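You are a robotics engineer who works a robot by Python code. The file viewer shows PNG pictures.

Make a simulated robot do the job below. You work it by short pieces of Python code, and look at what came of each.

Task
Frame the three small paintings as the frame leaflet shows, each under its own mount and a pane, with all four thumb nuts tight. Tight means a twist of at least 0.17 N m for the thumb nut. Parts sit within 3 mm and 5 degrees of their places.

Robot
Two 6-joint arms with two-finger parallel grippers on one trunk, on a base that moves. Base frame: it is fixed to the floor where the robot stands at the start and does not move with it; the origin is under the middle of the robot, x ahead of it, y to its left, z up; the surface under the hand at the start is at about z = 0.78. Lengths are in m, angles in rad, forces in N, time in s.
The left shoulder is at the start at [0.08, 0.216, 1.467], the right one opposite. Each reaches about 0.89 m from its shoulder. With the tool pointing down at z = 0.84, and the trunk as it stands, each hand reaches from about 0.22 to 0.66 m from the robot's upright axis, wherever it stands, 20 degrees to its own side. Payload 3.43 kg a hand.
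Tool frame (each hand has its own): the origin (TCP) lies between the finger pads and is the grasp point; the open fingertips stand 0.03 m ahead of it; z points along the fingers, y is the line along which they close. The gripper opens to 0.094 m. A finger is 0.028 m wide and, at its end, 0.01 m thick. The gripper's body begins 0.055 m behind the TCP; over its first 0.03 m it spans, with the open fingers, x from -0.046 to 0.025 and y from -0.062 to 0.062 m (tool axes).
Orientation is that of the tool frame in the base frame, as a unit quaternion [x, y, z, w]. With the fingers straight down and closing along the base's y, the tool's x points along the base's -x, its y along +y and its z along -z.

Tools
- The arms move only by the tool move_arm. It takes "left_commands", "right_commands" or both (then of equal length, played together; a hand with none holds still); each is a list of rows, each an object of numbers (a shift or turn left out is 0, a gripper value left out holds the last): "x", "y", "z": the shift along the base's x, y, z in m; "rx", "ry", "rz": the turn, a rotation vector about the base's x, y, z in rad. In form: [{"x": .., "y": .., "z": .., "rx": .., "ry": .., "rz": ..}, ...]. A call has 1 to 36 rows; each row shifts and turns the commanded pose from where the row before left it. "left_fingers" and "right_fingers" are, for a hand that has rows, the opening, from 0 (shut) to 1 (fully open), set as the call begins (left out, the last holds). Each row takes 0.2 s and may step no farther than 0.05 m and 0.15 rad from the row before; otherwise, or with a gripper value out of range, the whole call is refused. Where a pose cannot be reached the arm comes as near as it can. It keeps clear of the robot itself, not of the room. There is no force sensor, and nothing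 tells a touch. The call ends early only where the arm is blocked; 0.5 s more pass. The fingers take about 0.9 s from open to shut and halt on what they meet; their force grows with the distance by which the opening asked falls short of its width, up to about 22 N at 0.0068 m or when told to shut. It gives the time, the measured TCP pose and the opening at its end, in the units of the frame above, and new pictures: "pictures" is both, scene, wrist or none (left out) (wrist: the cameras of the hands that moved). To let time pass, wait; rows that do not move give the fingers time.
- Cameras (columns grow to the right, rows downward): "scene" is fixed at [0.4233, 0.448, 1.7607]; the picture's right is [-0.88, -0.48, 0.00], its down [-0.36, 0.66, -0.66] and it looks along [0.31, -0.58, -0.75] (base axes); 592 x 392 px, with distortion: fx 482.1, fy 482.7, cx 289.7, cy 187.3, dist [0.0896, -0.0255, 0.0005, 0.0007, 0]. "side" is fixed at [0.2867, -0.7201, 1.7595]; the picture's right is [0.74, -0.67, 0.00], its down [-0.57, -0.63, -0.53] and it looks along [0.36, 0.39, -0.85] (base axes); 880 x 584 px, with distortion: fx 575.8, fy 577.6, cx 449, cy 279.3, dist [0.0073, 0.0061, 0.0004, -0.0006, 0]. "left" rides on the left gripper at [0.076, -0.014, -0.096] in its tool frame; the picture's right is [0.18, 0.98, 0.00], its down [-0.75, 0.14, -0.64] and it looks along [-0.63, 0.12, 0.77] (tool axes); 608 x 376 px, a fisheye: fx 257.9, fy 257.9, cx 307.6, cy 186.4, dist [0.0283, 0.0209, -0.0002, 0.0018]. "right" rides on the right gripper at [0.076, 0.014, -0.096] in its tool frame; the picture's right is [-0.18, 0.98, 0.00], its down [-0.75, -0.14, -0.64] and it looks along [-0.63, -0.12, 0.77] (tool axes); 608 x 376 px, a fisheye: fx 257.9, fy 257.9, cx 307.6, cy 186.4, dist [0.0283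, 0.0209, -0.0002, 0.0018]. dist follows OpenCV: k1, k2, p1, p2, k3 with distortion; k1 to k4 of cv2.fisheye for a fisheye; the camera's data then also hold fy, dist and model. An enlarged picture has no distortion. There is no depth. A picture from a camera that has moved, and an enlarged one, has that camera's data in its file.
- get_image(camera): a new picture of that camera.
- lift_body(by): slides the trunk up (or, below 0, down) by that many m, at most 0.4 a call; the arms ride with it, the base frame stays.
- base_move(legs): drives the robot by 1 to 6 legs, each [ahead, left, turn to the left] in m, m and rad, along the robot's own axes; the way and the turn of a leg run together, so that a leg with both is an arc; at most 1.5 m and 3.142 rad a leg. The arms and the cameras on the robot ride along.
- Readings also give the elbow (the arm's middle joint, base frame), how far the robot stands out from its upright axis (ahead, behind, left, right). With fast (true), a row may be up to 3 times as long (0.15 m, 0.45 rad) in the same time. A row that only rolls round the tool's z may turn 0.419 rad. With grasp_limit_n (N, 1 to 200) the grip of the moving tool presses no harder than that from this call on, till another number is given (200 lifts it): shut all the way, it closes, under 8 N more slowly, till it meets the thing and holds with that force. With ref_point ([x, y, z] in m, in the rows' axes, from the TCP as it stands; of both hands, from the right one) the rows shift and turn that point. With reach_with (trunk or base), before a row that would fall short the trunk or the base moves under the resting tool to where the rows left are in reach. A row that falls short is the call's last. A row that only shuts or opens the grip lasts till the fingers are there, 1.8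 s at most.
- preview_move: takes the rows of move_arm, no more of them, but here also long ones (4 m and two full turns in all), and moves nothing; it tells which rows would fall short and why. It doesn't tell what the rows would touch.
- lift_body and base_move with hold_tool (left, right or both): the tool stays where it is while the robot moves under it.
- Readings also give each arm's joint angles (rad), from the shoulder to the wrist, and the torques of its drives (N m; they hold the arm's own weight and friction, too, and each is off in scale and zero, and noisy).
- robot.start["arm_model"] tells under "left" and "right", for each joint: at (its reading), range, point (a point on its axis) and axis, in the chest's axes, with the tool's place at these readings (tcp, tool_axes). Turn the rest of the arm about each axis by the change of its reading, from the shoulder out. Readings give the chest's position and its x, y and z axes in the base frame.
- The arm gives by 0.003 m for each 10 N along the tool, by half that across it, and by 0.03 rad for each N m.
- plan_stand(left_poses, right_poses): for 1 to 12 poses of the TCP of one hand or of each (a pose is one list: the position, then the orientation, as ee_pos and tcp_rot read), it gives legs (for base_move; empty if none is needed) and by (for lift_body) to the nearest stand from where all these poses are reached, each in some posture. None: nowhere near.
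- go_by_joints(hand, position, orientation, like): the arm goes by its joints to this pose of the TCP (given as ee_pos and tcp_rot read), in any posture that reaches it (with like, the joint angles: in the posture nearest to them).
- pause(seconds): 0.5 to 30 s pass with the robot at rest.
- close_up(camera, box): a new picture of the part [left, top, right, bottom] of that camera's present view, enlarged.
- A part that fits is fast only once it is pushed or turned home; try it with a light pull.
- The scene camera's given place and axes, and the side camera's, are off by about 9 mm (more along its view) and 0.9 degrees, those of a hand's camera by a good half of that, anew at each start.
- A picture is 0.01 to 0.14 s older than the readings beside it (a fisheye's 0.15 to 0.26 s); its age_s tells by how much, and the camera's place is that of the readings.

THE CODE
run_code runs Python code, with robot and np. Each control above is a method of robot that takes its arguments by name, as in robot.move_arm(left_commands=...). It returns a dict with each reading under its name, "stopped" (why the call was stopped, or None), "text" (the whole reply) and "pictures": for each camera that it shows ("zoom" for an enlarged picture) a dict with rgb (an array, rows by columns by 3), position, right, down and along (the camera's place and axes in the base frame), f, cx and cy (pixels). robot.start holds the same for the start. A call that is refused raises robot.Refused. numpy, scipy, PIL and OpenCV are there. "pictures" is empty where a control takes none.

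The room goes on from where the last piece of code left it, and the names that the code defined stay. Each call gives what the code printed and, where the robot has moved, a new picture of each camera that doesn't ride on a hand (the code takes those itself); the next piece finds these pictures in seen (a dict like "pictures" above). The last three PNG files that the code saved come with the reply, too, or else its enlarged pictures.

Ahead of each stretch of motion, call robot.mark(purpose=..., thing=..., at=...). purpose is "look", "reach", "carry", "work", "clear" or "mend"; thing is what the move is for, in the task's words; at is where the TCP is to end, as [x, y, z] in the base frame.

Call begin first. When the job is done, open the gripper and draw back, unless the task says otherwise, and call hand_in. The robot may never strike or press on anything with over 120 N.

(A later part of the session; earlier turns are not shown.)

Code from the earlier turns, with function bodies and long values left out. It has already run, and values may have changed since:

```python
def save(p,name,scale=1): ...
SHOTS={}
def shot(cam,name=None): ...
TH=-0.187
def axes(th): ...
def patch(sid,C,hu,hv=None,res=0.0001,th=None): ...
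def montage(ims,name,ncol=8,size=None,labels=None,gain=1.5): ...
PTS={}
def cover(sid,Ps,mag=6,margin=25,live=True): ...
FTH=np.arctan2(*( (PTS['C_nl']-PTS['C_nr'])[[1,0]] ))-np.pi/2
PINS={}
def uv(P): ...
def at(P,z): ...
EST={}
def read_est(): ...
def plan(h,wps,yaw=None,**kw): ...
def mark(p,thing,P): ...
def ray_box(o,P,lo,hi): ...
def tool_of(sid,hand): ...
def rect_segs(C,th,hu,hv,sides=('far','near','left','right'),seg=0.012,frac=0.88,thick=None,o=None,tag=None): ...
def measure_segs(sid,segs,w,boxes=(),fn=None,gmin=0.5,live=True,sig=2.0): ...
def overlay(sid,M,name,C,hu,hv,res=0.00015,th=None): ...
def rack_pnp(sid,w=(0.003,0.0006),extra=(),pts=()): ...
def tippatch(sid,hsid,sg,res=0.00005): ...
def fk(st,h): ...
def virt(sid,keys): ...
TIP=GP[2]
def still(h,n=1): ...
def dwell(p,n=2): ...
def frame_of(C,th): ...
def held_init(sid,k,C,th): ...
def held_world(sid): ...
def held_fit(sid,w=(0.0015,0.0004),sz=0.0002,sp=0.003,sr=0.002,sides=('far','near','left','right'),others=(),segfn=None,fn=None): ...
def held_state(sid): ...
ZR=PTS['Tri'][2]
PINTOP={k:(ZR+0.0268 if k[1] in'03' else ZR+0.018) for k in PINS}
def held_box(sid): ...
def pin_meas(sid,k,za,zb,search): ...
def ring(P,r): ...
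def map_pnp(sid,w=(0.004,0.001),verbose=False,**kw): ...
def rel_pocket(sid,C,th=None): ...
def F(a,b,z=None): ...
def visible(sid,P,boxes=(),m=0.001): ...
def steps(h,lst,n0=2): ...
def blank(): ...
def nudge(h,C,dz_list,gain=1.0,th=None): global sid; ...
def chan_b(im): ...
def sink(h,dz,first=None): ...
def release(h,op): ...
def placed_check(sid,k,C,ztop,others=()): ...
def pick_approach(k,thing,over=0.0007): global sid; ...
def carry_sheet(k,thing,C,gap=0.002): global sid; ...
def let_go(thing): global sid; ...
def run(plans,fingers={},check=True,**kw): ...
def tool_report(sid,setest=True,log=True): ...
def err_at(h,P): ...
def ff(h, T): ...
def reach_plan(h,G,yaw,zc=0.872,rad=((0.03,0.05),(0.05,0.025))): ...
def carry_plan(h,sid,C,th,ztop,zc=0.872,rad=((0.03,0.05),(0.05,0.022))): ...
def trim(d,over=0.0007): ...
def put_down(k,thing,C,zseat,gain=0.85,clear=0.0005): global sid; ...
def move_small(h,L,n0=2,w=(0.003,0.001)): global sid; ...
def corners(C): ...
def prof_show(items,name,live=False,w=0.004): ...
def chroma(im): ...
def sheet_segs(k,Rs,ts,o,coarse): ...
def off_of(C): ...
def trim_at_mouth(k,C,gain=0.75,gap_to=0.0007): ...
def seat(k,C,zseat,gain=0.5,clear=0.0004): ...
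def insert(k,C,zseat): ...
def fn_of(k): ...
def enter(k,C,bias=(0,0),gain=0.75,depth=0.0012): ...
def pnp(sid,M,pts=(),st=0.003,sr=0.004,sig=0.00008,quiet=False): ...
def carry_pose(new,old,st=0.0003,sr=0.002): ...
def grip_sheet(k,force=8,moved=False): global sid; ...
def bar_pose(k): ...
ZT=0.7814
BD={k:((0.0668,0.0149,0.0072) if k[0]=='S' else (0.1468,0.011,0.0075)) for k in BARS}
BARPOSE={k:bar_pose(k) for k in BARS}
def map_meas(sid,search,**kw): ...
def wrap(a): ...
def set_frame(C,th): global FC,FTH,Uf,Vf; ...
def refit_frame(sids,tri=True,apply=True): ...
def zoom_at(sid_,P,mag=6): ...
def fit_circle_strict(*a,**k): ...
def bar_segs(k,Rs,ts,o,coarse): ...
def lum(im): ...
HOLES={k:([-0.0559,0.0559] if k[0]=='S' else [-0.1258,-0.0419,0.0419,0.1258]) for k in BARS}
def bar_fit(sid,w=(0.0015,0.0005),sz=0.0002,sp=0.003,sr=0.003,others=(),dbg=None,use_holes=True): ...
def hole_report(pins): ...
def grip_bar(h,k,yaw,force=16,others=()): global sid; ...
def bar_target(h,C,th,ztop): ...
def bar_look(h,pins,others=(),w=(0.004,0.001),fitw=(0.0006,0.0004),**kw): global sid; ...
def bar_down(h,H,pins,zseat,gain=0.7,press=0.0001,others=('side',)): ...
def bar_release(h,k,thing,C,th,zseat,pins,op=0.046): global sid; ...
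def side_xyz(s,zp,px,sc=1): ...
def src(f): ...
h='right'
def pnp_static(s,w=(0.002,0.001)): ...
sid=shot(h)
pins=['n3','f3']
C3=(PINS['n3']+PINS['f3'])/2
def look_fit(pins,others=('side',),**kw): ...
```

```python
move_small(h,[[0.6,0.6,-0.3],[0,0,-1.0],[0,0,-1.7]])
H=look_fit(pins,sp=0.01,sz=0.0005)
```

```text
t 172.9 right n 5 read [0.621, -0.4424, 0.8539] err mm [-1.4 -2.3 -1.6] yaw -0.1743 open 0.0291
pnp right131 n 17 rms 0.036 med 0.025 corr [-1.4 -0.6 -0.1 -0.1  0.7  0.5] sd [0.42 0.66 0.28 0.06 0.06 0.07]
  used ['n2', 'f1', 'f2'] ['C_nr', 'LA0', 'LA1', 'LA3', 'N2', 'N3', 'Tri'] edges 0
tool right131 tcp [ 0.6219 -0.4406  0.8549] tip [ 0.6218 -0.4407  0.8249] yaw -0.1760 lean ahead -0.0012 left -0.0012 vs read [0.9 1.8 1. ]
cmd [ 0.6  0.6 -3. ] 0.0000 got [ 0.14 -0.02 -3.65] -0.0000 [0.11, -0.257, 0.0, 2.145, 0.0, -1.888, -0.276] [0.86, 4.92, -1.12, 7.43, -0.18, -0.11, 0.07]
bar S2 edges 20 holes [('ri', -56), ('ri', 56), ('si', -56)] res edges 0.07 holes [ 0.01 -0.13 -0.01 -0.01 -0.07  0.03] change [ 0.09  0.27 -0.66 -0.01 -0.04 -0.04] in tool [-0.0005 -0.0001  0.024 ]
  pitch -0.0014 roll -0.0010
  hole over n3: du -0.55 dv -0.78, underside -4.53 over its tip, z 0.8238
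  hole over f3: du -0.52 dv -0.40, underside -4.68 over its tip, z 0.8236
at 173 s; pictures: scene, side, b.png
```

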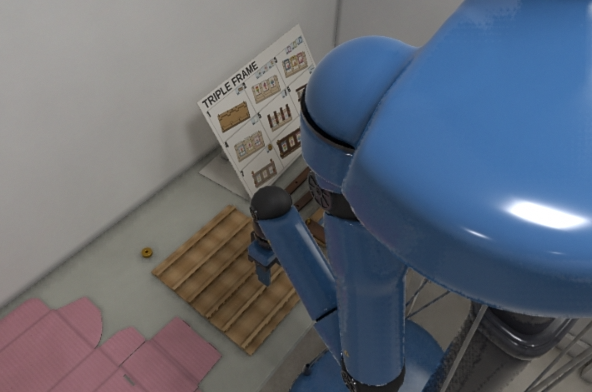

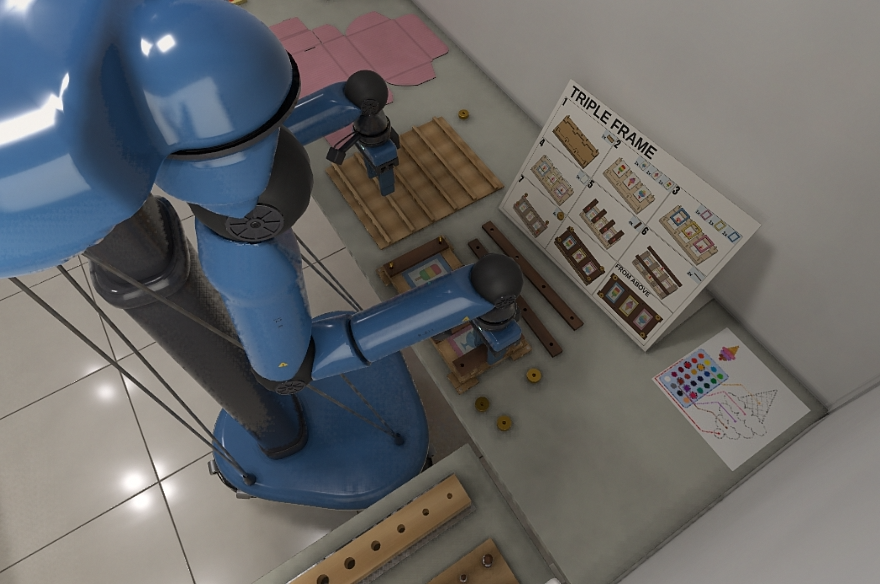

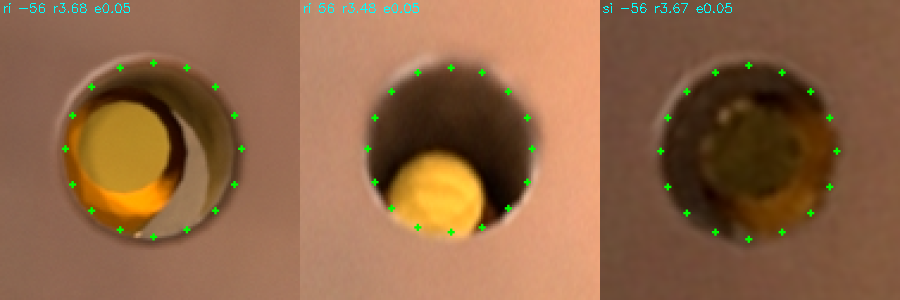

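```python
move_small(h,[[0.3,0.3,-3.0],[0,0,-5],[0,0,-6],[0,0,-5],[0,0,-2.8]])
H=look_fit(pins,sp=0.01,sz=0.0005,use_holes=False)
save(SHOTS[sid]['pic'],'a.png',2)
z=robot.close_up(camera='side',box=[400,270,560,400]); save(z['pictures']['zoom'],'c.png',1)
```

```text
t 174.4 right n 7 read [0.623, -0.441, 0.8323] err mm [ 0.8 -0.6 -0.8] yaw -0.1743 open 0.0291
pnp right133 n 19 rms 0.034 med 0.023 corr [ 0.3 -0.8  0.1 -0.2 -0.7  1.2] sd [0.37 0.53 0.26 0.05 0.05 0.05]
  used ['n2', 'f1', 'f2'] ['C_nr', 'LA0', 'LA1', 'LA3', 'LB0', 'N2', 'N3', 'Tri'] edges 0
tool right133 tcp [ 0.6226 -0.4398  0.8337] tip [ 0.6225 -0.4398  0.8038] yaw -0.1764 lean ahead -0.0001 left -0.0018 vs read [-0.4  1.2  1.4]
cmd [  0.3   0.3 -21.8] 0.0000 got [  0.55   0.93 -21.13] -0.0004 [0.105, -0.267, 0.0, 2.084, 0.0, -1.817, -0.271] [0.94, 4.94, -1.19, 7.18, -0.04, -0.2, 0.04]
bar S2 edges 19 holes [] res edges 0.06 holes [] change [-0.27 -0.02  2.31 -0.01  0.07  0.14] in tool [-0.0005 -0.      0.0238]
  pitch -0.0002 roll -0.0019
  hole over n3: du -0.01 dv 0.11, underside -25.58 over its tip, z 0.8027
  hole over f3: du 0.02 dv 0.71, underside -25.60 over its tip, z 0.8027
at 174 s; pictures: scene, side, a.png, c.png
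```

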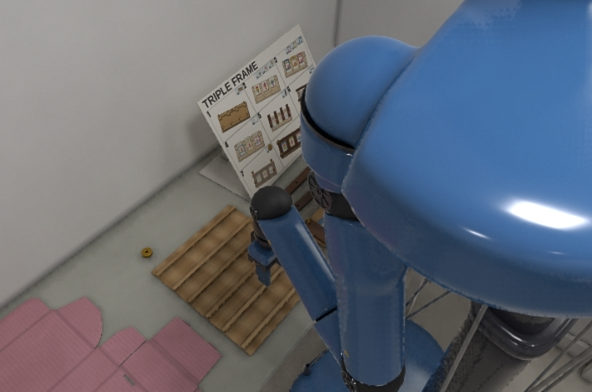

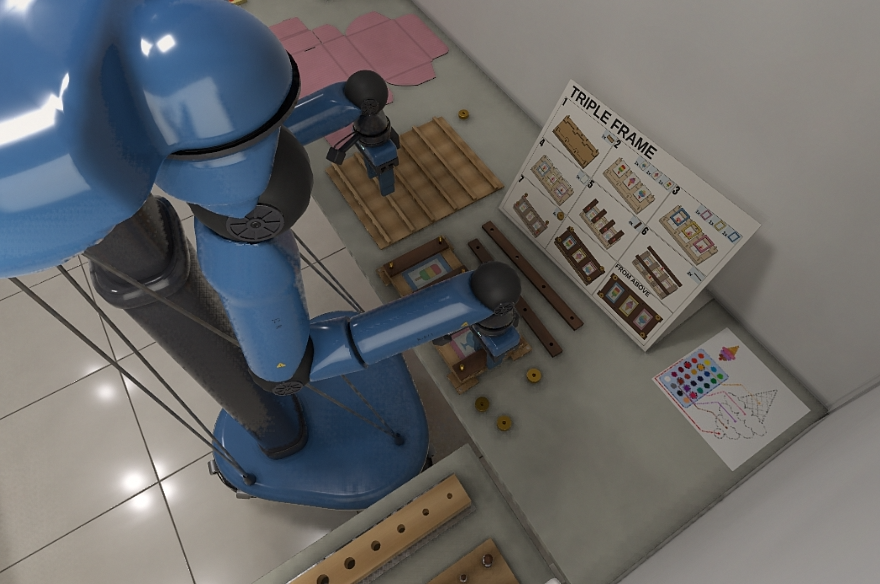

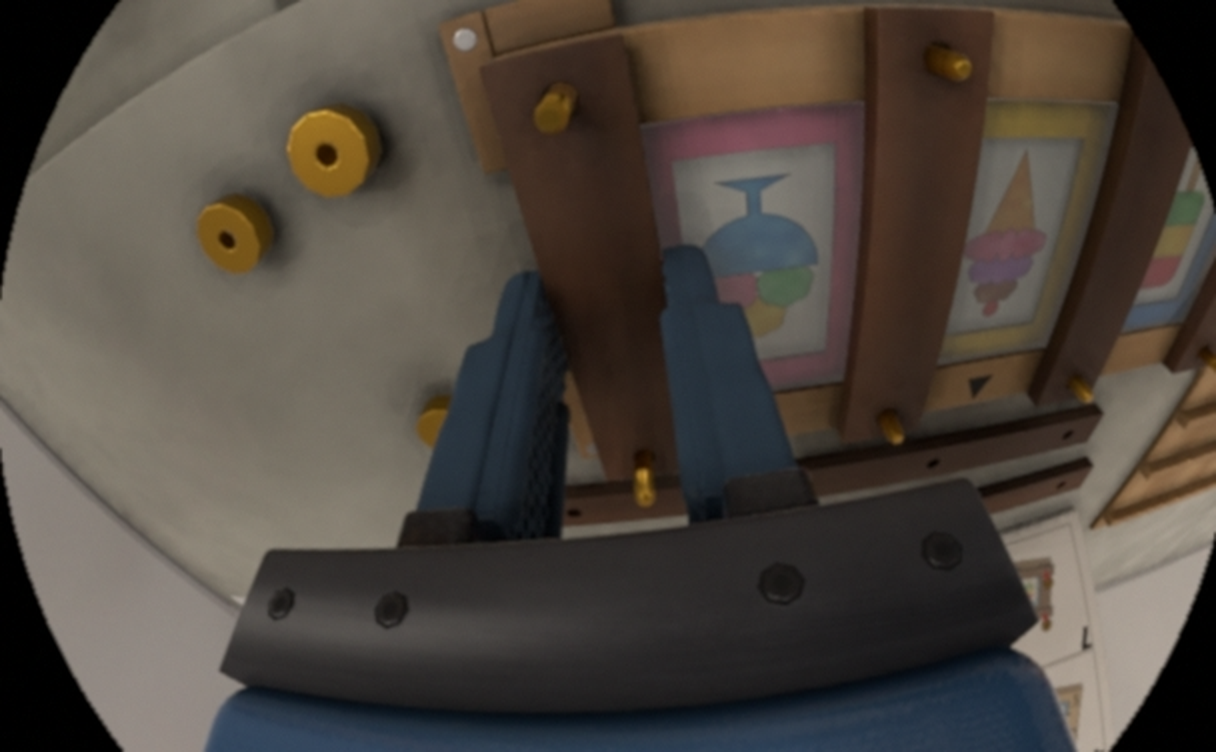

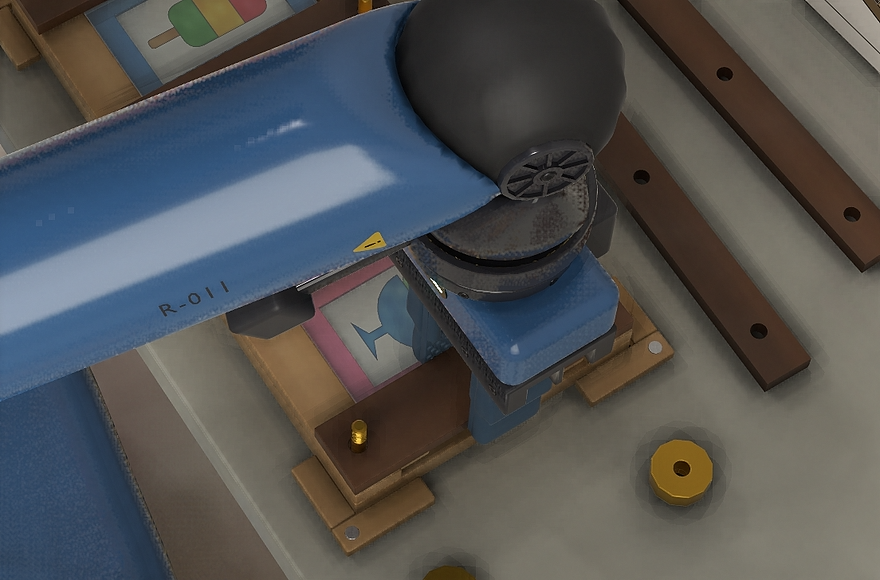

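```python
r=run({h:steps(h,[[0,0,-0.0011]],0)})
bar_release(h,'S2','short bar',C3,FTH,ZR,pins,op=0.042)
refit_frame([sid],apply=False)
save(SHOTS[sid]['pic'],'a.png',2)
for k in('LA','LB'): print(k,BARPOSE[k],uv(BARPOSE[k][0]),BD[k],HOLES[k],[np.round(uv(PTS[k+str(i)]),4) for i in range(4)])
print({k:np.round(uv(PINS[k]),4) for k in PINS})
print({k:PTS[k] for k in PTS})
```

```text
t 174.8 right n 1 read [0.623, -0.441, 0.832] err mm [ 0.5 -1.2 -0.6] yaw -0.1743 open 0.0291
t 175.5 right n 1 read [0.6232, -0.4412, 0.8313] err mm [ 0.7 -1.4 -1.3] yaw -0.1802 open 0.042
pnp right135 n 20 rms 0.034 med 0.018 corr [ 0.  -0.8 -0.5 -0.5  0.5  0.2] sd [0.39 0.54 0.27 0.04 0.04 0.05]
  used ['n2', 'f1', 'f2', 'f3'] ['C_nr', 'LA0', 'LA1', 'LA3', 'LB0', 'N2', 'N3', 'Tri'] edges 0
tool right135 tcp [ 0.6226 -0.4398  0.8326] tip [ 0.6226 -0.4398  0.8027] yaw -0.1818 lean ahead -0.0009 left -0.0013 vs read [-0.6  1.4  1.3]
frame shift u -0.02 v -0.02 mm, turn 0.0003, res [-0.02 -0.03 -0.02  0.03 -0.01 -0.   -0.01]
LA (array([ 0.7538, -0.3749,  0.7889]), np.float64(1.3719474216682452)) [ 0.8104 -0.2282] (0.1468, 0.011, 0.0075) [-0.1258, -0.0419, 0.0419, 0.1258] [array([ 0.8119, -0.1024]), array([ 0.8108, -0.1863]), array([ 0.8099, -0.2701]), array([ 0.8089, -0.354 ])]
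LB (array([ 0.8147, -0.3633,  0.7889]), np.float64(1.435819334581122)) [ 0.8681 -0.2055] (0.1468, 0.011, 0.0075) [-0.1258, -0.0419, 0.0419, 0.1258] [array([ 0.8615, -0.0799]), array([ 0.8659, -0.1637]), array([ 0.8703, -0.2474]), array([ 0.8746, -0.3312])]
{'n0': array([ 0.6347, -0.0662]), 'n2': array([ 0.637 , -0.2338]), 'n3': array([ 0.6381, -0.3176]), 'f0': array([ 0.7465, -0.0646]), 'f1': array([ 0.7476, -0.1485]), 'f2': array([ 0.7487, -0.2323]), 'f3': array([ 0.7499, -0.3161]), 'n1': array([ 0.6358, -0.15  ])}
{'C_fr': array([ 0.6931, -0.4743,  0.7873]), 'C_nl': array([ 0.5973, -0.1578,  0.7873]), 'C_nr': array([ 0.5474, -0.4492,  0.7873]), 'LA0': array([ 0.7787, -0.2516,  0.7889]), 'LA1': array([ 0.7621, -0.3338,  0.7889]), 'LA2': array([ 0.7456, -0.416 ,  0.7889]), 'LA3': array([ 0.729 , -0.4982,  0.7889]), 'LB0': array([ 0.8317, -0.2387,  0.7889]), 'LB1': array([ 0.8204, -0.3218,  0.7889]), 'LB2': array([ 0.8092, -0.4049,  0.7889]), 'LB3': array([ 0.7978, -0.488 ,  0.7889]), 'N1': array([ 0.66  , -0.5194,  0.7938]), 'N2': array([ 0.556 , -0.4952,  0.7939]), 'N3': array([ 0.5604, -0.5442,  0.7938]), 'N4': array([1.0197, 0.0499, 0.7938]), 'Pcon': array([ 0.691 , -0.0865,  0.7979]), 'Plol': array([ 0.7045, -0.0004,  0.7978]), 'Psun': array([0.7178, 0.0852, 0.7978]), 'S1f': array([ 0.7101, -0.6294,  0.7886]), 'S1n': array([ 0.6084, -0.5829,  0.7886]), 'S2f': array([ 0.733 , -0.7165,  0.7886]), 'S2n': array([ 0.6228, -0.6977,  0.7886]), 'S3l': array([1.1135, 0.1414, 0.7886]), 'S3r': array([1.0946, 0.0312, 0.7886]), 'S4l': array([ 1.0554, -0.0615,  0.7886]), 'Tri': array([ 0.7003, -0.3263,  0.8015]), 'S4r': array([ 1.0375, -0.172 ,  0.7886]), 'C_fl': array([ 0.7429, -0.1828,  0.7873]), 'vcon0': array([ 0.7365, -0.0649,  0.7978]), 'vcon1': array([ 0.7268, -0.1221,  0.7978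]), 'vcon2': array([ 0.6488, -0.0499,  0.7978]), 'vcon3': array([ 0.639 , -0.1071,  0.7978]), 'vlol0': array([0.7483, 0.0215, 0.7978]), 'vlol1': array([ 0.7385, -0.0357,  0.7978]), 'vlol2': array([0.6606, 0.0365, 0.7978]), 'vlol3': array([ 0.6508, -0.0207,  0.7978]), 'vsun0': array([0.766 , 0.1063, 0.7978]), 'vsun1': array([0.7562, 0.0492, 0.7978]), 'vsun2': array([0.6783, 0.1213, 0.7977]), 'vsun3': array([0.6685, 0.0642, 0.7978])}
at 176 s; pictures: scene, side, a.png
```

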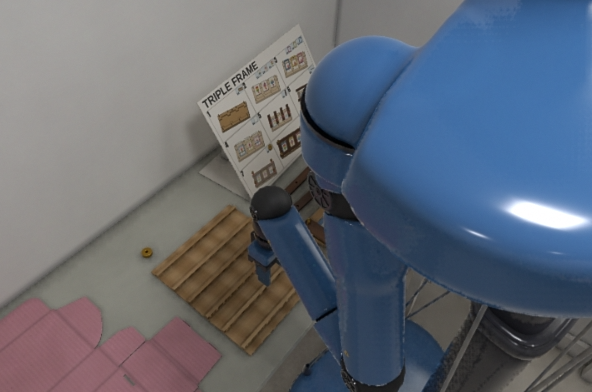

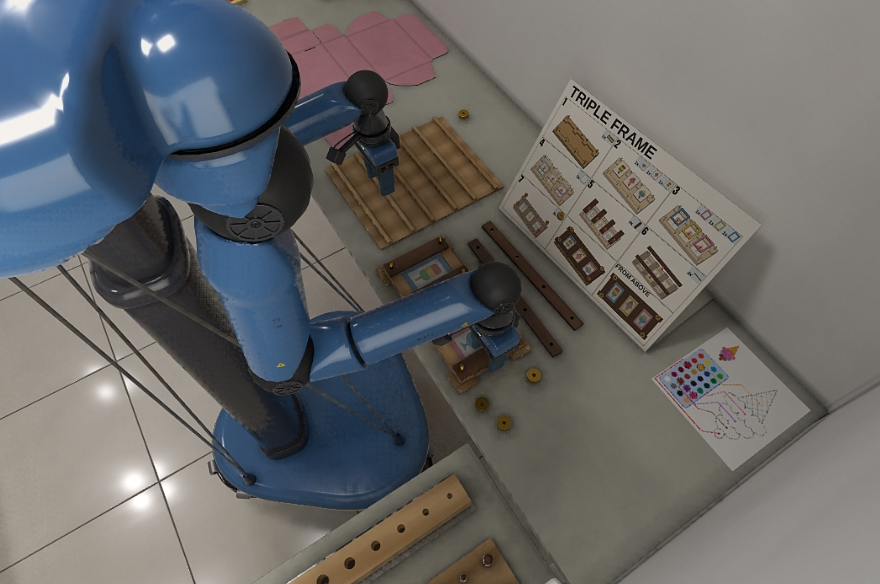

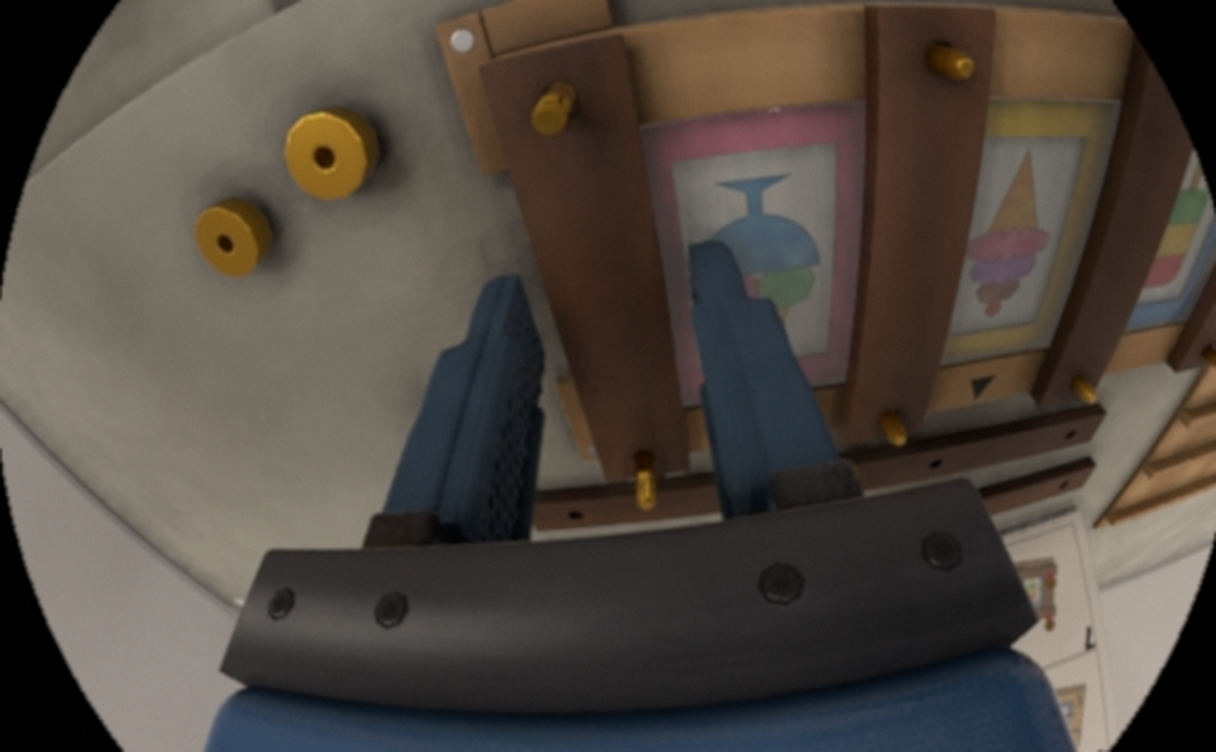

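```python
c,thA=BARPOSE['LA']; p0=EST[h][0].copy()
G=ff(h,at(c,ZT+0.003+TIP)); print(G,thA,uv(G),err_at(h,G))
mark('reach','long bar',G)
pl=dwell(plan(h,[at(p0,0.878),at(G,0.878),G],thA,rad=[(0.02,0.03),(0.03,0.022)],s0=0.008,s1=0.004,yspan=(0.16,0.76)))
Q=p0+np.cumsum(pl[0],0); print(np.c_[[uv(q) for q in Q],Q[:,2]-TIP,EST[h][1]+np.cumsum(pl[1])].round(3))
```

```text
[ 0.754  -0.3739  0.8145] 1.3719474216682452 [ 0.8104 -0.2272] [-0.0017  0.0013  0.0015]
[[ 0.694 -0.316  0.814 -0.182]
 [ 0.695 -0.315  0.837 -0.182]
 [ 0.708 -0.306  0.847 -0.066]
 [ 0.718 -0.297  0.848  0.066]
 [ 0.727 -0.291  0.848  0.197]
 [ 0.736 -0.284  0.848  0.329]
 [ 0.744 -0.278  0.848  0.46 ]
 [ 0.751 -0.272  0.848  0.592]
 [ 0.759 -0.266  0.848  0.723]
 [ 0.767 -0.26   0.848  0.855]
 [ 0.775 -0.254  0.848  0.987]
 [ 0.784 -0.247  0.848  1.118]
 [ 0.795 -0.239  0.847  1.25 ]
 [ 0.808 -0.229  0.838  1.372]
 [ 0.81  -0.227  0.813  1.372]
 [ 0.81  -0.227  0.798  1.372]
 [ 0.81  -0.227  0.79   1.372]
 [ 0.81  -0.227  0.785  1.372]
 [ 0.81  -0.227  0.785  1.372]
 [ 0.81  -0.227  0.785  1.372]]
at 176 s; pictures: none, as the robot has not moved
```

```python
r=run({h:pl})
sid=shot(h); map_pnp(sid); tool_report(sid); print((EST[h][0]-c)@np.array(axes(thA)).T*1e3, r['right_joint angles'])
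save(SHOTS[sid]['pic'],'a.png',2)
sl=shot('left'); save(SHOTS[sl]['pic'],'c.png',2)
```

```text
t 179.6 right n 20 read [0.7549, -0.3764, 0.8125] err mm [ 0.9 -2.5 -2. ] yaw 1.3739 open 0.042
pnp right136 n 18 rms 0.076 med 0.026 corr [-2.7 -0.6  0.2 -1.8  1.1  1.6] sd [1.72 2.12 0.52 0.06 0.06 0.15]
  used ['f2', 'n1'] ['LA1', 'LA2', 'LB2'] edges 10
tool right136 tcp [ 0.7529 -0.3748  0.8142] tip [ 0.7529 -0.3749  0.7842] yaw 1.3751 lean ahead -0.0031 left -0.0001 vs read [-2.   1.6  1.7]
[-0.1692  0.88  ] [-0.215, 0.03, 0.0, 1.731, -0.002, -1.763, -1.501]
at 180 s; pictures: scene, side, a.png, c.png
```

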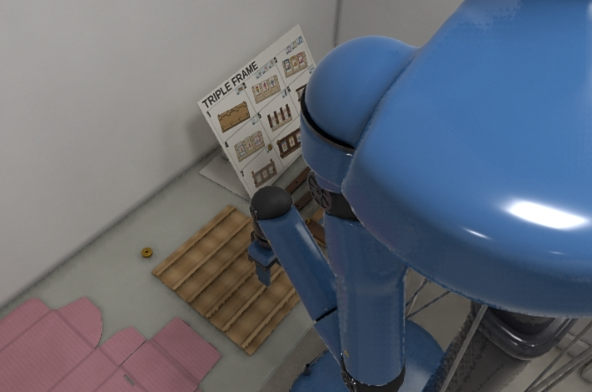

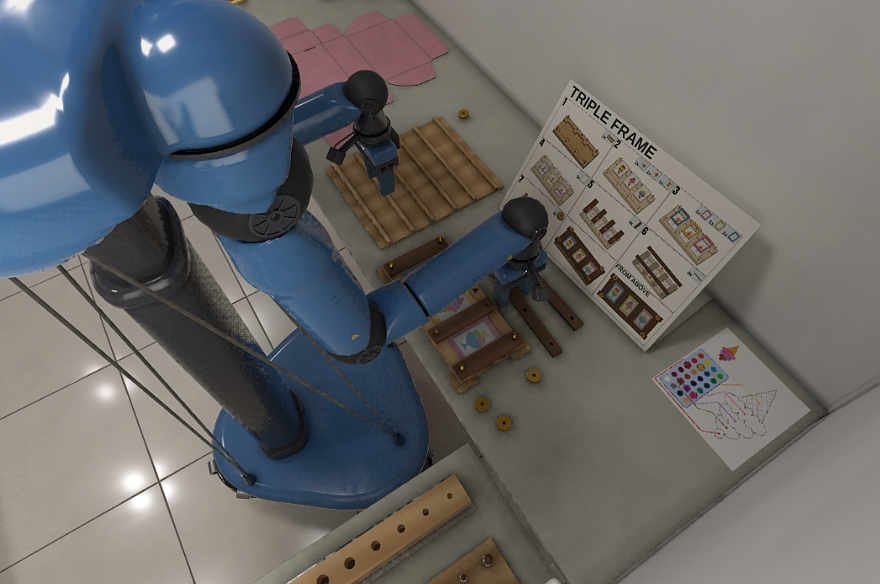

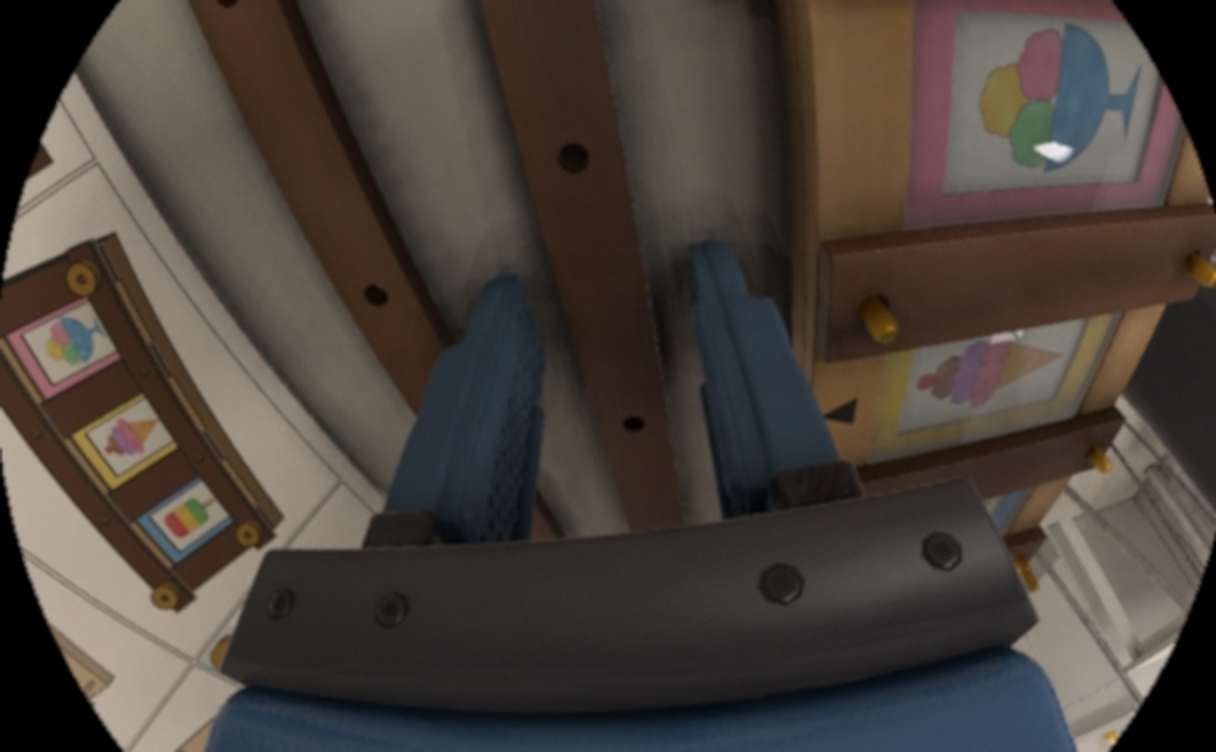

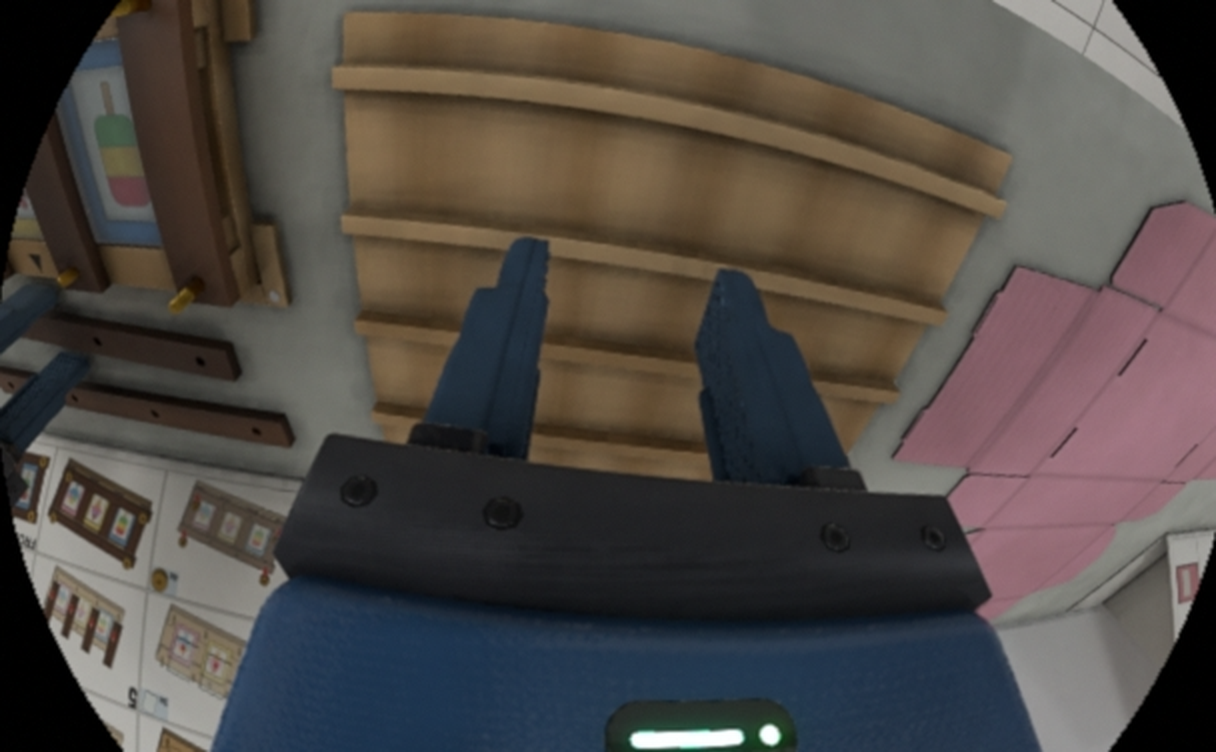

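```python
grip_bar('right','LA',thA,force=200,others=('side','left') if False else ('side',))
Rs,ts=held_world(sid); print(ts,held_state(sid))
NEAR=['n0','n1','n2','n3']; FAR=['f0','f1','f2','f3']
CN=np.mean([PINS[k] for k in NEAR],0)
T,yT=bar_target(h,CN,FTH+np.pi/2,PINTOP['n3']+0.004+BD['LA'][2]); print(T,yT,err_at(h,T))
```

```text
t 180.8 right n 1 read [0.7551, -0.3765, 0.8127] err mm [ 2.2 -1.6 -1.5] yaw 1.3739 open 0.0209
pnp right138 n 11 rms 0.025 med 0.014 corr [-2.6 -2.1 -0.2 -1.2  0.9  1.1] sd [2.11 1.58 0.62 0.09 0.07 0.08]
  used ['f2', 'n1'] ['LB2', 'Tri'] edges 5
tool right138 tcp [ 0.7537 -0.375   0.8139] tip [ 0.7537 -0.3751  0.784 ] yaw 1.3744 lean ahead -0.0030 left -0.0014 vs read [-1.4  1.5  1.2]
bar LA edges 18 holes [('ri', -42), ('ri', 42), ('si', -126), ('si', -42)] res edges 0.06 holes [-0.01  0.01  0.01  0.03  0.02 -0.03 -0.02  0.01] change [-0.44 -1.04  0.44 -0.04  0.02  0.1 ] in tool [-0.0002 -0.0001  0.025 ]
[ 0.7538 -0.3749  0.789 ] (array([ 0.7538, -0.3749,  0.789 ]), np.float64(1.3723895558615358), np.float64(0.0010373058267407389), np.float64(-0.0004440204207909285))
[ 0.5889 -0.3073  0.8649] 1.3994309032345273 [-0.0012  0.0015  0.001 ]
at 181 s; pictures: scene, side, b.png
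```

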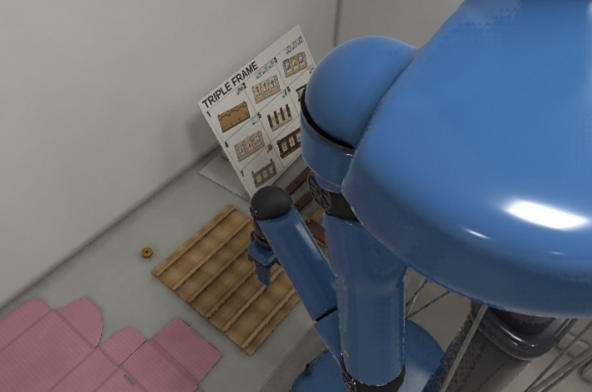

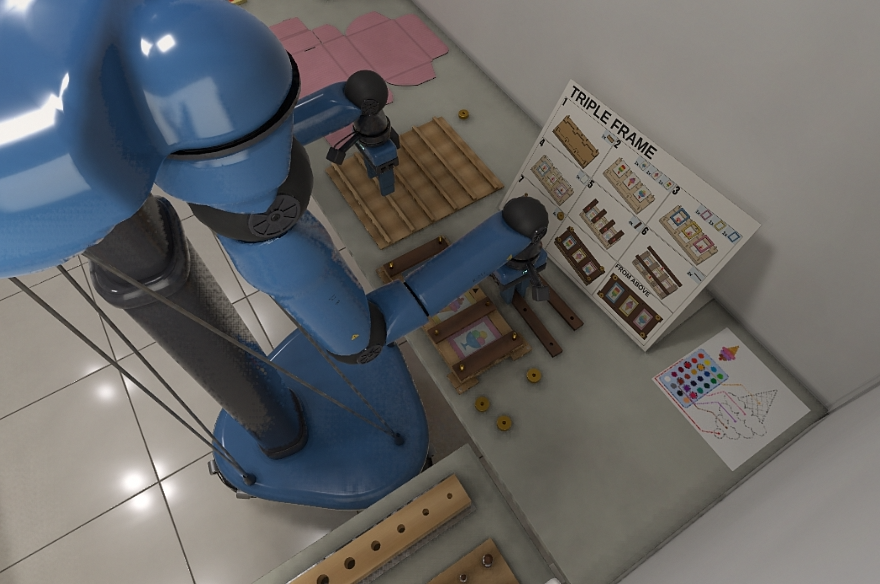

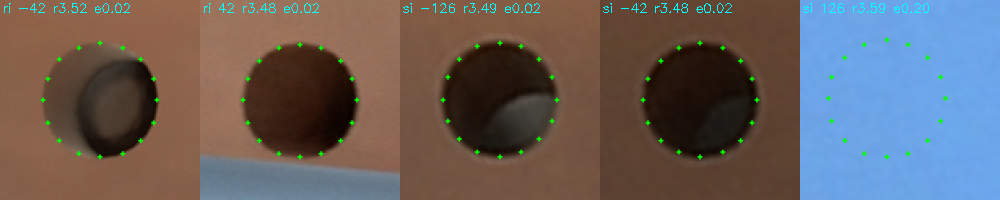

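```python
p0=EST[h][0].copy()
mark('carry','long bar',at(T,0.8087+0.0075+0.025))
pl=dwell(plan(h,[at(p0,0.879),at(T,0.879),T],yT,rad=[(0.028,0.03),(0.035,0.011)],s0=0.005,s1=0.003,yspan=(0.2,0.8)))
Q=p0+np.cumsum(pl[0],0); print(np.c_[[uv(q) for q in Q],Q[:,2]-0.0325].round(3))
r=run({h:pl})
H=bar_look(h,NEAR,others=['side'],fitw=(0.001,0.0004),sz=0.0003,sp=0.005)
save(SHOTS[sid]['pic'],'a.png',2)
sl=shot('left'); save(SHOTS[sl]['pic'],'c.png',2)
```

```text
[[ 0.81  -0.228  0.789]
 [ 0.81  -0.228  0.803]
 [ 0.808 -0.228  0.831]
 [ 0.776 -0.221  0.846]
 [ 0.738 -0.214  0.846]
 [ 0.7   -0.206  0.846]
 [ 0.668 -0.199  0.846]
 [ 0.65  -0.195  0.845]
 [ 0.639 -0.193  0.841]
 [ 0.636 -0.193  0.836]
 [ 0.636 -0.192  0.832]
 [ 0.636 -0.192  0.832]
 [ 0.636 -0.192  0.832]]
t 183.7 right n 13 read [0.5891, -0.307, 0.8638] err mm [ 0.2  0.3 -1.1] yaw 1.3995 open 0.0209
pnp right140 n 10 rms 0.035 med 0.028 corr [-0.6 -1.8 -0.5 -1.3  0.3  0.2] sd [0.63 0.94 0.59 0.13 0.13 0.29]
  used ['f1', 'f2'] ['LB0', 'LB1', 'LB2', 'Tri'] edges 0
tool right140 tcp [ 0.5889 -0.3067  0.8659] tip [ 0.5889 -0.3069  0.836 ] yaw 1.3992 lean ahead -0.0052 left 0.0005 vs read [-0.2  0.3  2.1]
bar LA edges 17 holes [('ri', -42), ('ri', 42), ('si', -126), ('si', -42)] res edges 0.05 holes [-0.01  0.01  0.   -0.    0.04 -0.   -0.03 -0.01] change [-0.13  1.5   0.16  0.01 -0.   -0.04] in tool [-0.0002 -0.0001  0.025 ]
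  pitch -0.0026 roll 0.0013
  hole over n3: du -0.68 dv -0.04, underside 5.42 over its tip, z 0.8337
  hole over n2: du -0.68 dv 0.04, underside 14.00 over its tip, z 0.8335
  hole over n1: du -0.68 dv 0.01, underside 13.78 over its tip, z 0.8333
  hole over n0: du -0.67 dv 0.09, underside 4.76 over its tip, z 0.8331
at 184 s; pictures: scene, side, b.png, a.png, c.png
```

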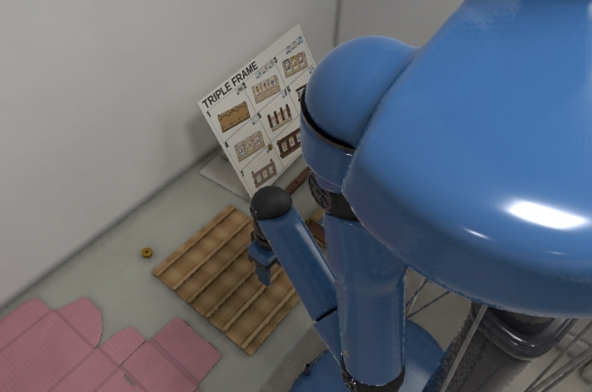

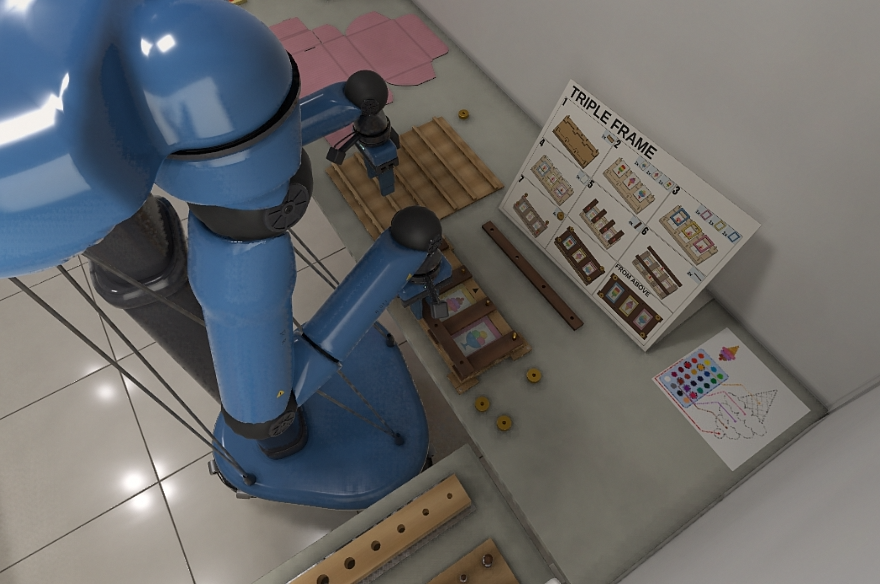

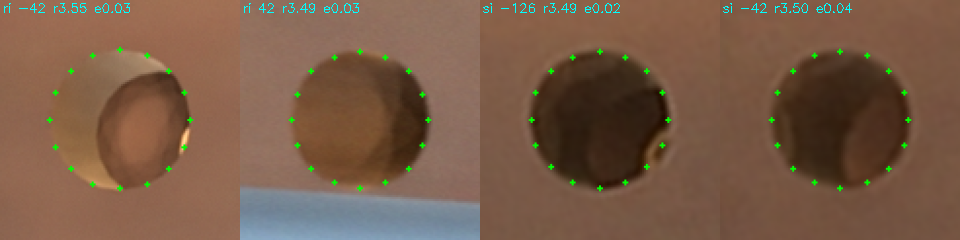

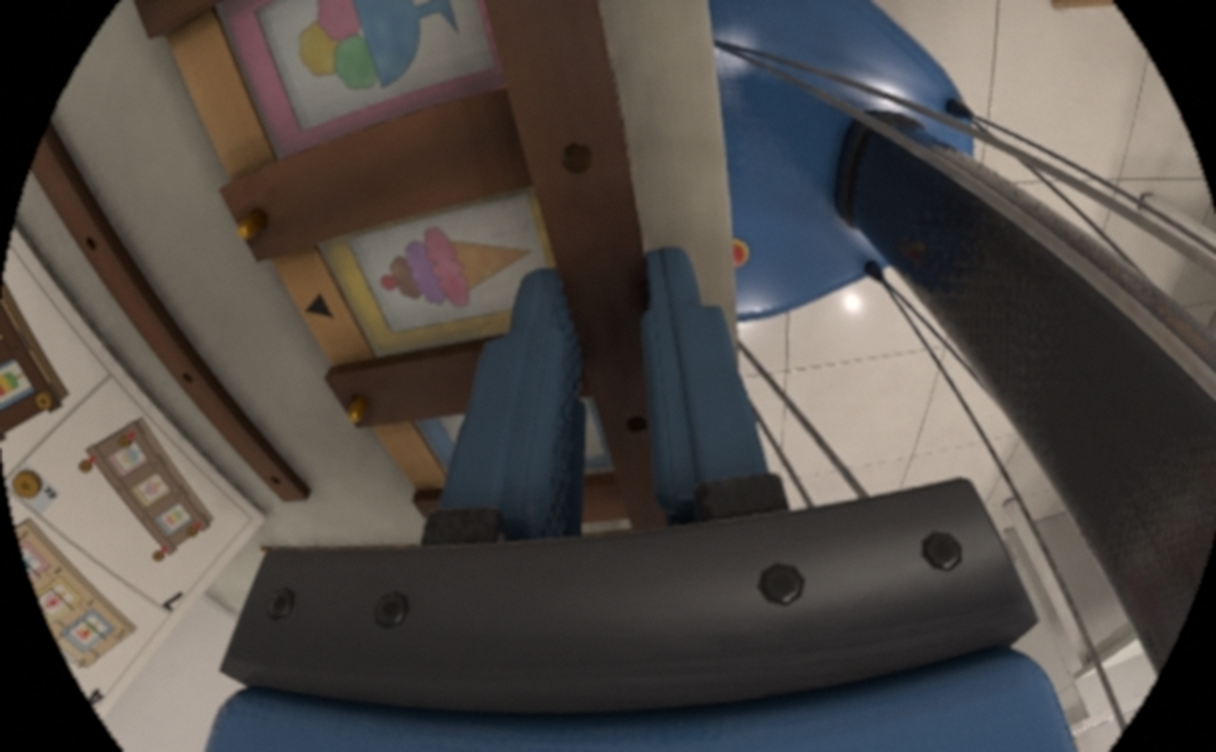

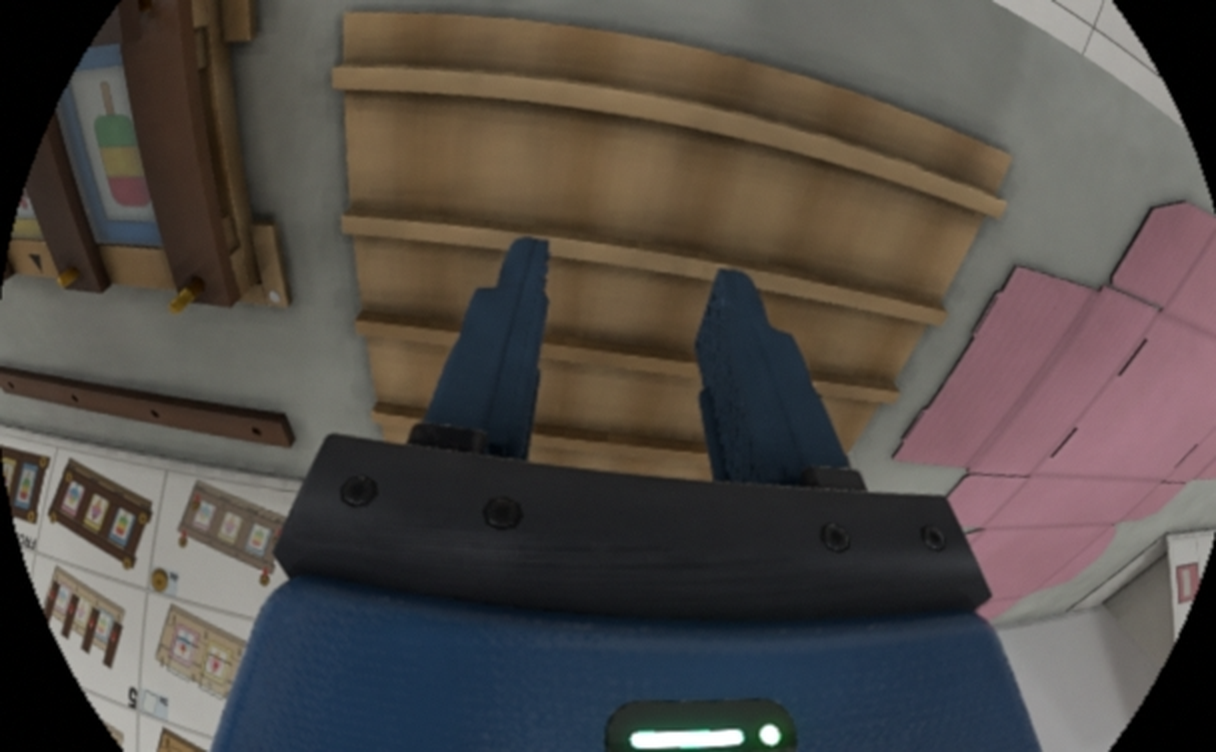

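```python
move_small(h,[[0.6,0,-2.0],[0,0,-1.3]])
H=look_fit(NEAR,sp=0.005,sz=0.0003)
```

```text
t 184.5 right n 4 read [0.5906, -0.3076, 0.8593] err mm [ 1.1 -0.6 -3.3] yaw 1.3995 open 0.0209
pnp right143 n 10 rms 0.026 med 0.013 corr [-1.6 -2.  -0.  -0.8 -0.6  0.9] sd [0.61 0.89 0.56 0.13 0.12 0.27]
  used ['f1', 'f2'] ['LB0', 'LB1', 'LB2', 'Tri'] edges 0
tool right143 tcp [ 0.59   -0.3071  0.8621] tip [ 0.59   -0.3072  0.8321] yaw 1.3994 lean ahead -0.0053 left 0.0001 vs read [-0.6  0.5  2.8]
cmd [ 0.6  0.  -3.3] 0.0000 got [ 1.12 -0.18 -3.85] 0.0001 [-0.456, -0.417, 0.0, 2.285, -0.003, -1.869, -1.286] [0.99, 1.97, -1.2, 7.31, -0.16, -0.11, 0.06]
bar LA edges 19 holes [('ri', -42), ('ri', 42), ('si', -126), ('si', -42)] res edges 0.06 holes [-0.07 -0.09  0.01  0.01  0.06  0.01 -0.    0.02] change [0.09 0.1  0.04 0.07 0.08 0.04] in tool [-0.0002  0.      0.025 ]
  pitch -0.0029 roll 0.0011
  hole over n3: du 0.38 dv -0.15, underside 1.64 over its tip, z 0.8300
  hole over n2: du 0.37 dv -0.07, underside 10.20 over its tip, z 0.8297
  hole over n1: du 0.36 dv -0.10, underside 9.96 over its tip, z 0.8295
  hole over n0: du 0.35 dv -0.02, underside 0.92 over its tip, z 0.8292
at 185 s; pictures: scene, side, b.png
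```

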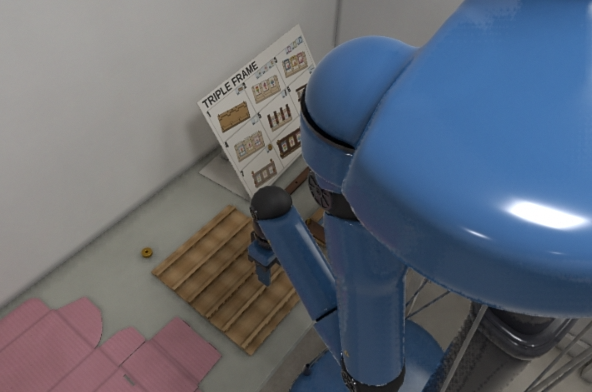

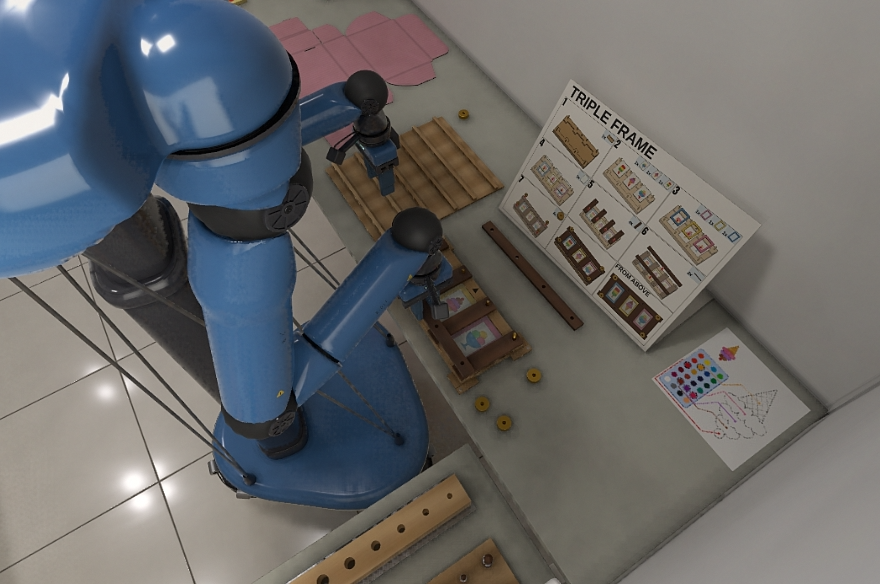

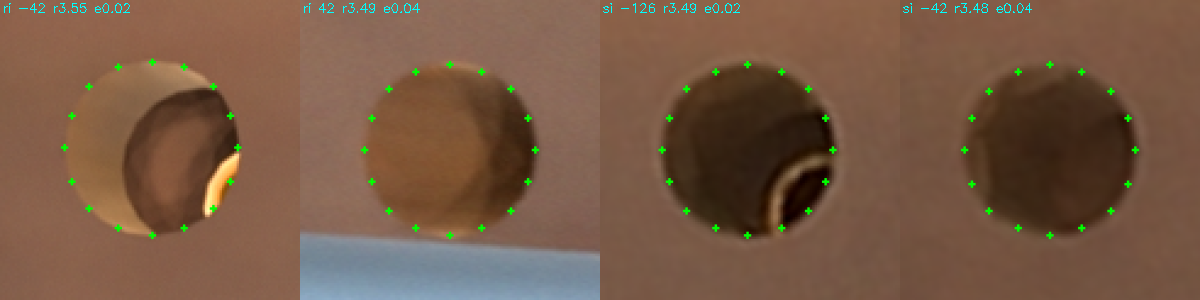

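```python
move_small(h,[[-0.25,0.05,-1.4],[0,0,-2.0]])
H=look_fit(NEAR,sp=0.01,sz=0.0003)
def peek(cam,Ps,half=0.012,res=0.00006):
    s=shot(cam); out=[]
    for P in Ps:
        U,V=axes(TH); cover(s,[P,P+half*U,P-half*U,P+half*V,P-half*V],margin=5); out.append(patch(s,P,half,res=res)[0])
    return out
Rs,ts=held_world(sid)
montage(peek('left',[ts+Rs@np.array([0.1258,0,0])])+peek('side',[ts+Rs@np.array([-0.1258,0,0])]),'c.png',gain=2)
```

```text
t 185.4 right n 4 read [0.5907, -0.3066, 0.8563] err mm [ 1.   0.5 -2.4] yaw 1.3995 open 0.0209
pnp right145 n 10 rms 0.017 med 0.018 corr [ 0.2 -2.7  0.1 -1.2 -0.   1. ] sd [0.55 0.89 0.56 0.13 0.12 0.27]
  used ['f1', 'f2'] ['LB0', 'LB1', 'LB2', 'Tri'] edges 0
tool right145 tcp [ 0.5901 -0.307   0.859 ] tip [ 0.59   -0.3072  0.8291] yaw 1.3993 lean ahead -0.0055 left 0.0002 vs read [-0.6 -0.4  2.7]
cmd [-0.25  0.05 -3.4 ] 0.0000 got [ 0.07  0.06 -3.04] -0.0001 [-0.454, -0.419, 0.0, 2.274, -0.003, -1.857, -1.286] [1.04, 1.89, -1.09, 7.53, -0.16, -0.07, 0.05]
bar LA edges 19 holes [('ri', -42), ('ri', 42), ('si', -126), ('si', -42)] res edges 0.08 holes [ 0.01 -0.11  0.01  0.    0.06 -0.   -0.15  0.06] change [ 0.18 -6.59  0.98  0.1  -0.03 -0.37] in tool [-0.0003 -0.      0.0254]
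  pitch 0.0035 roll 0.0013
  hole over n3: du 0.59 dv 0.06, underside -2.57 over its tip, z 0.8257
  hole over n2: du 0.50 dv 0.14, underside 6.52 over its tip, z 0.8260
  hole over n1: du 0.42 dv 0.11, underside 6.82 over its tip, z 0.8263
  hole over n0: du 0.34 dv 0.19, underside -1.69 over its tip, z 0.8266
at 185 s; pictures: scene, side, b.png, c.png
```

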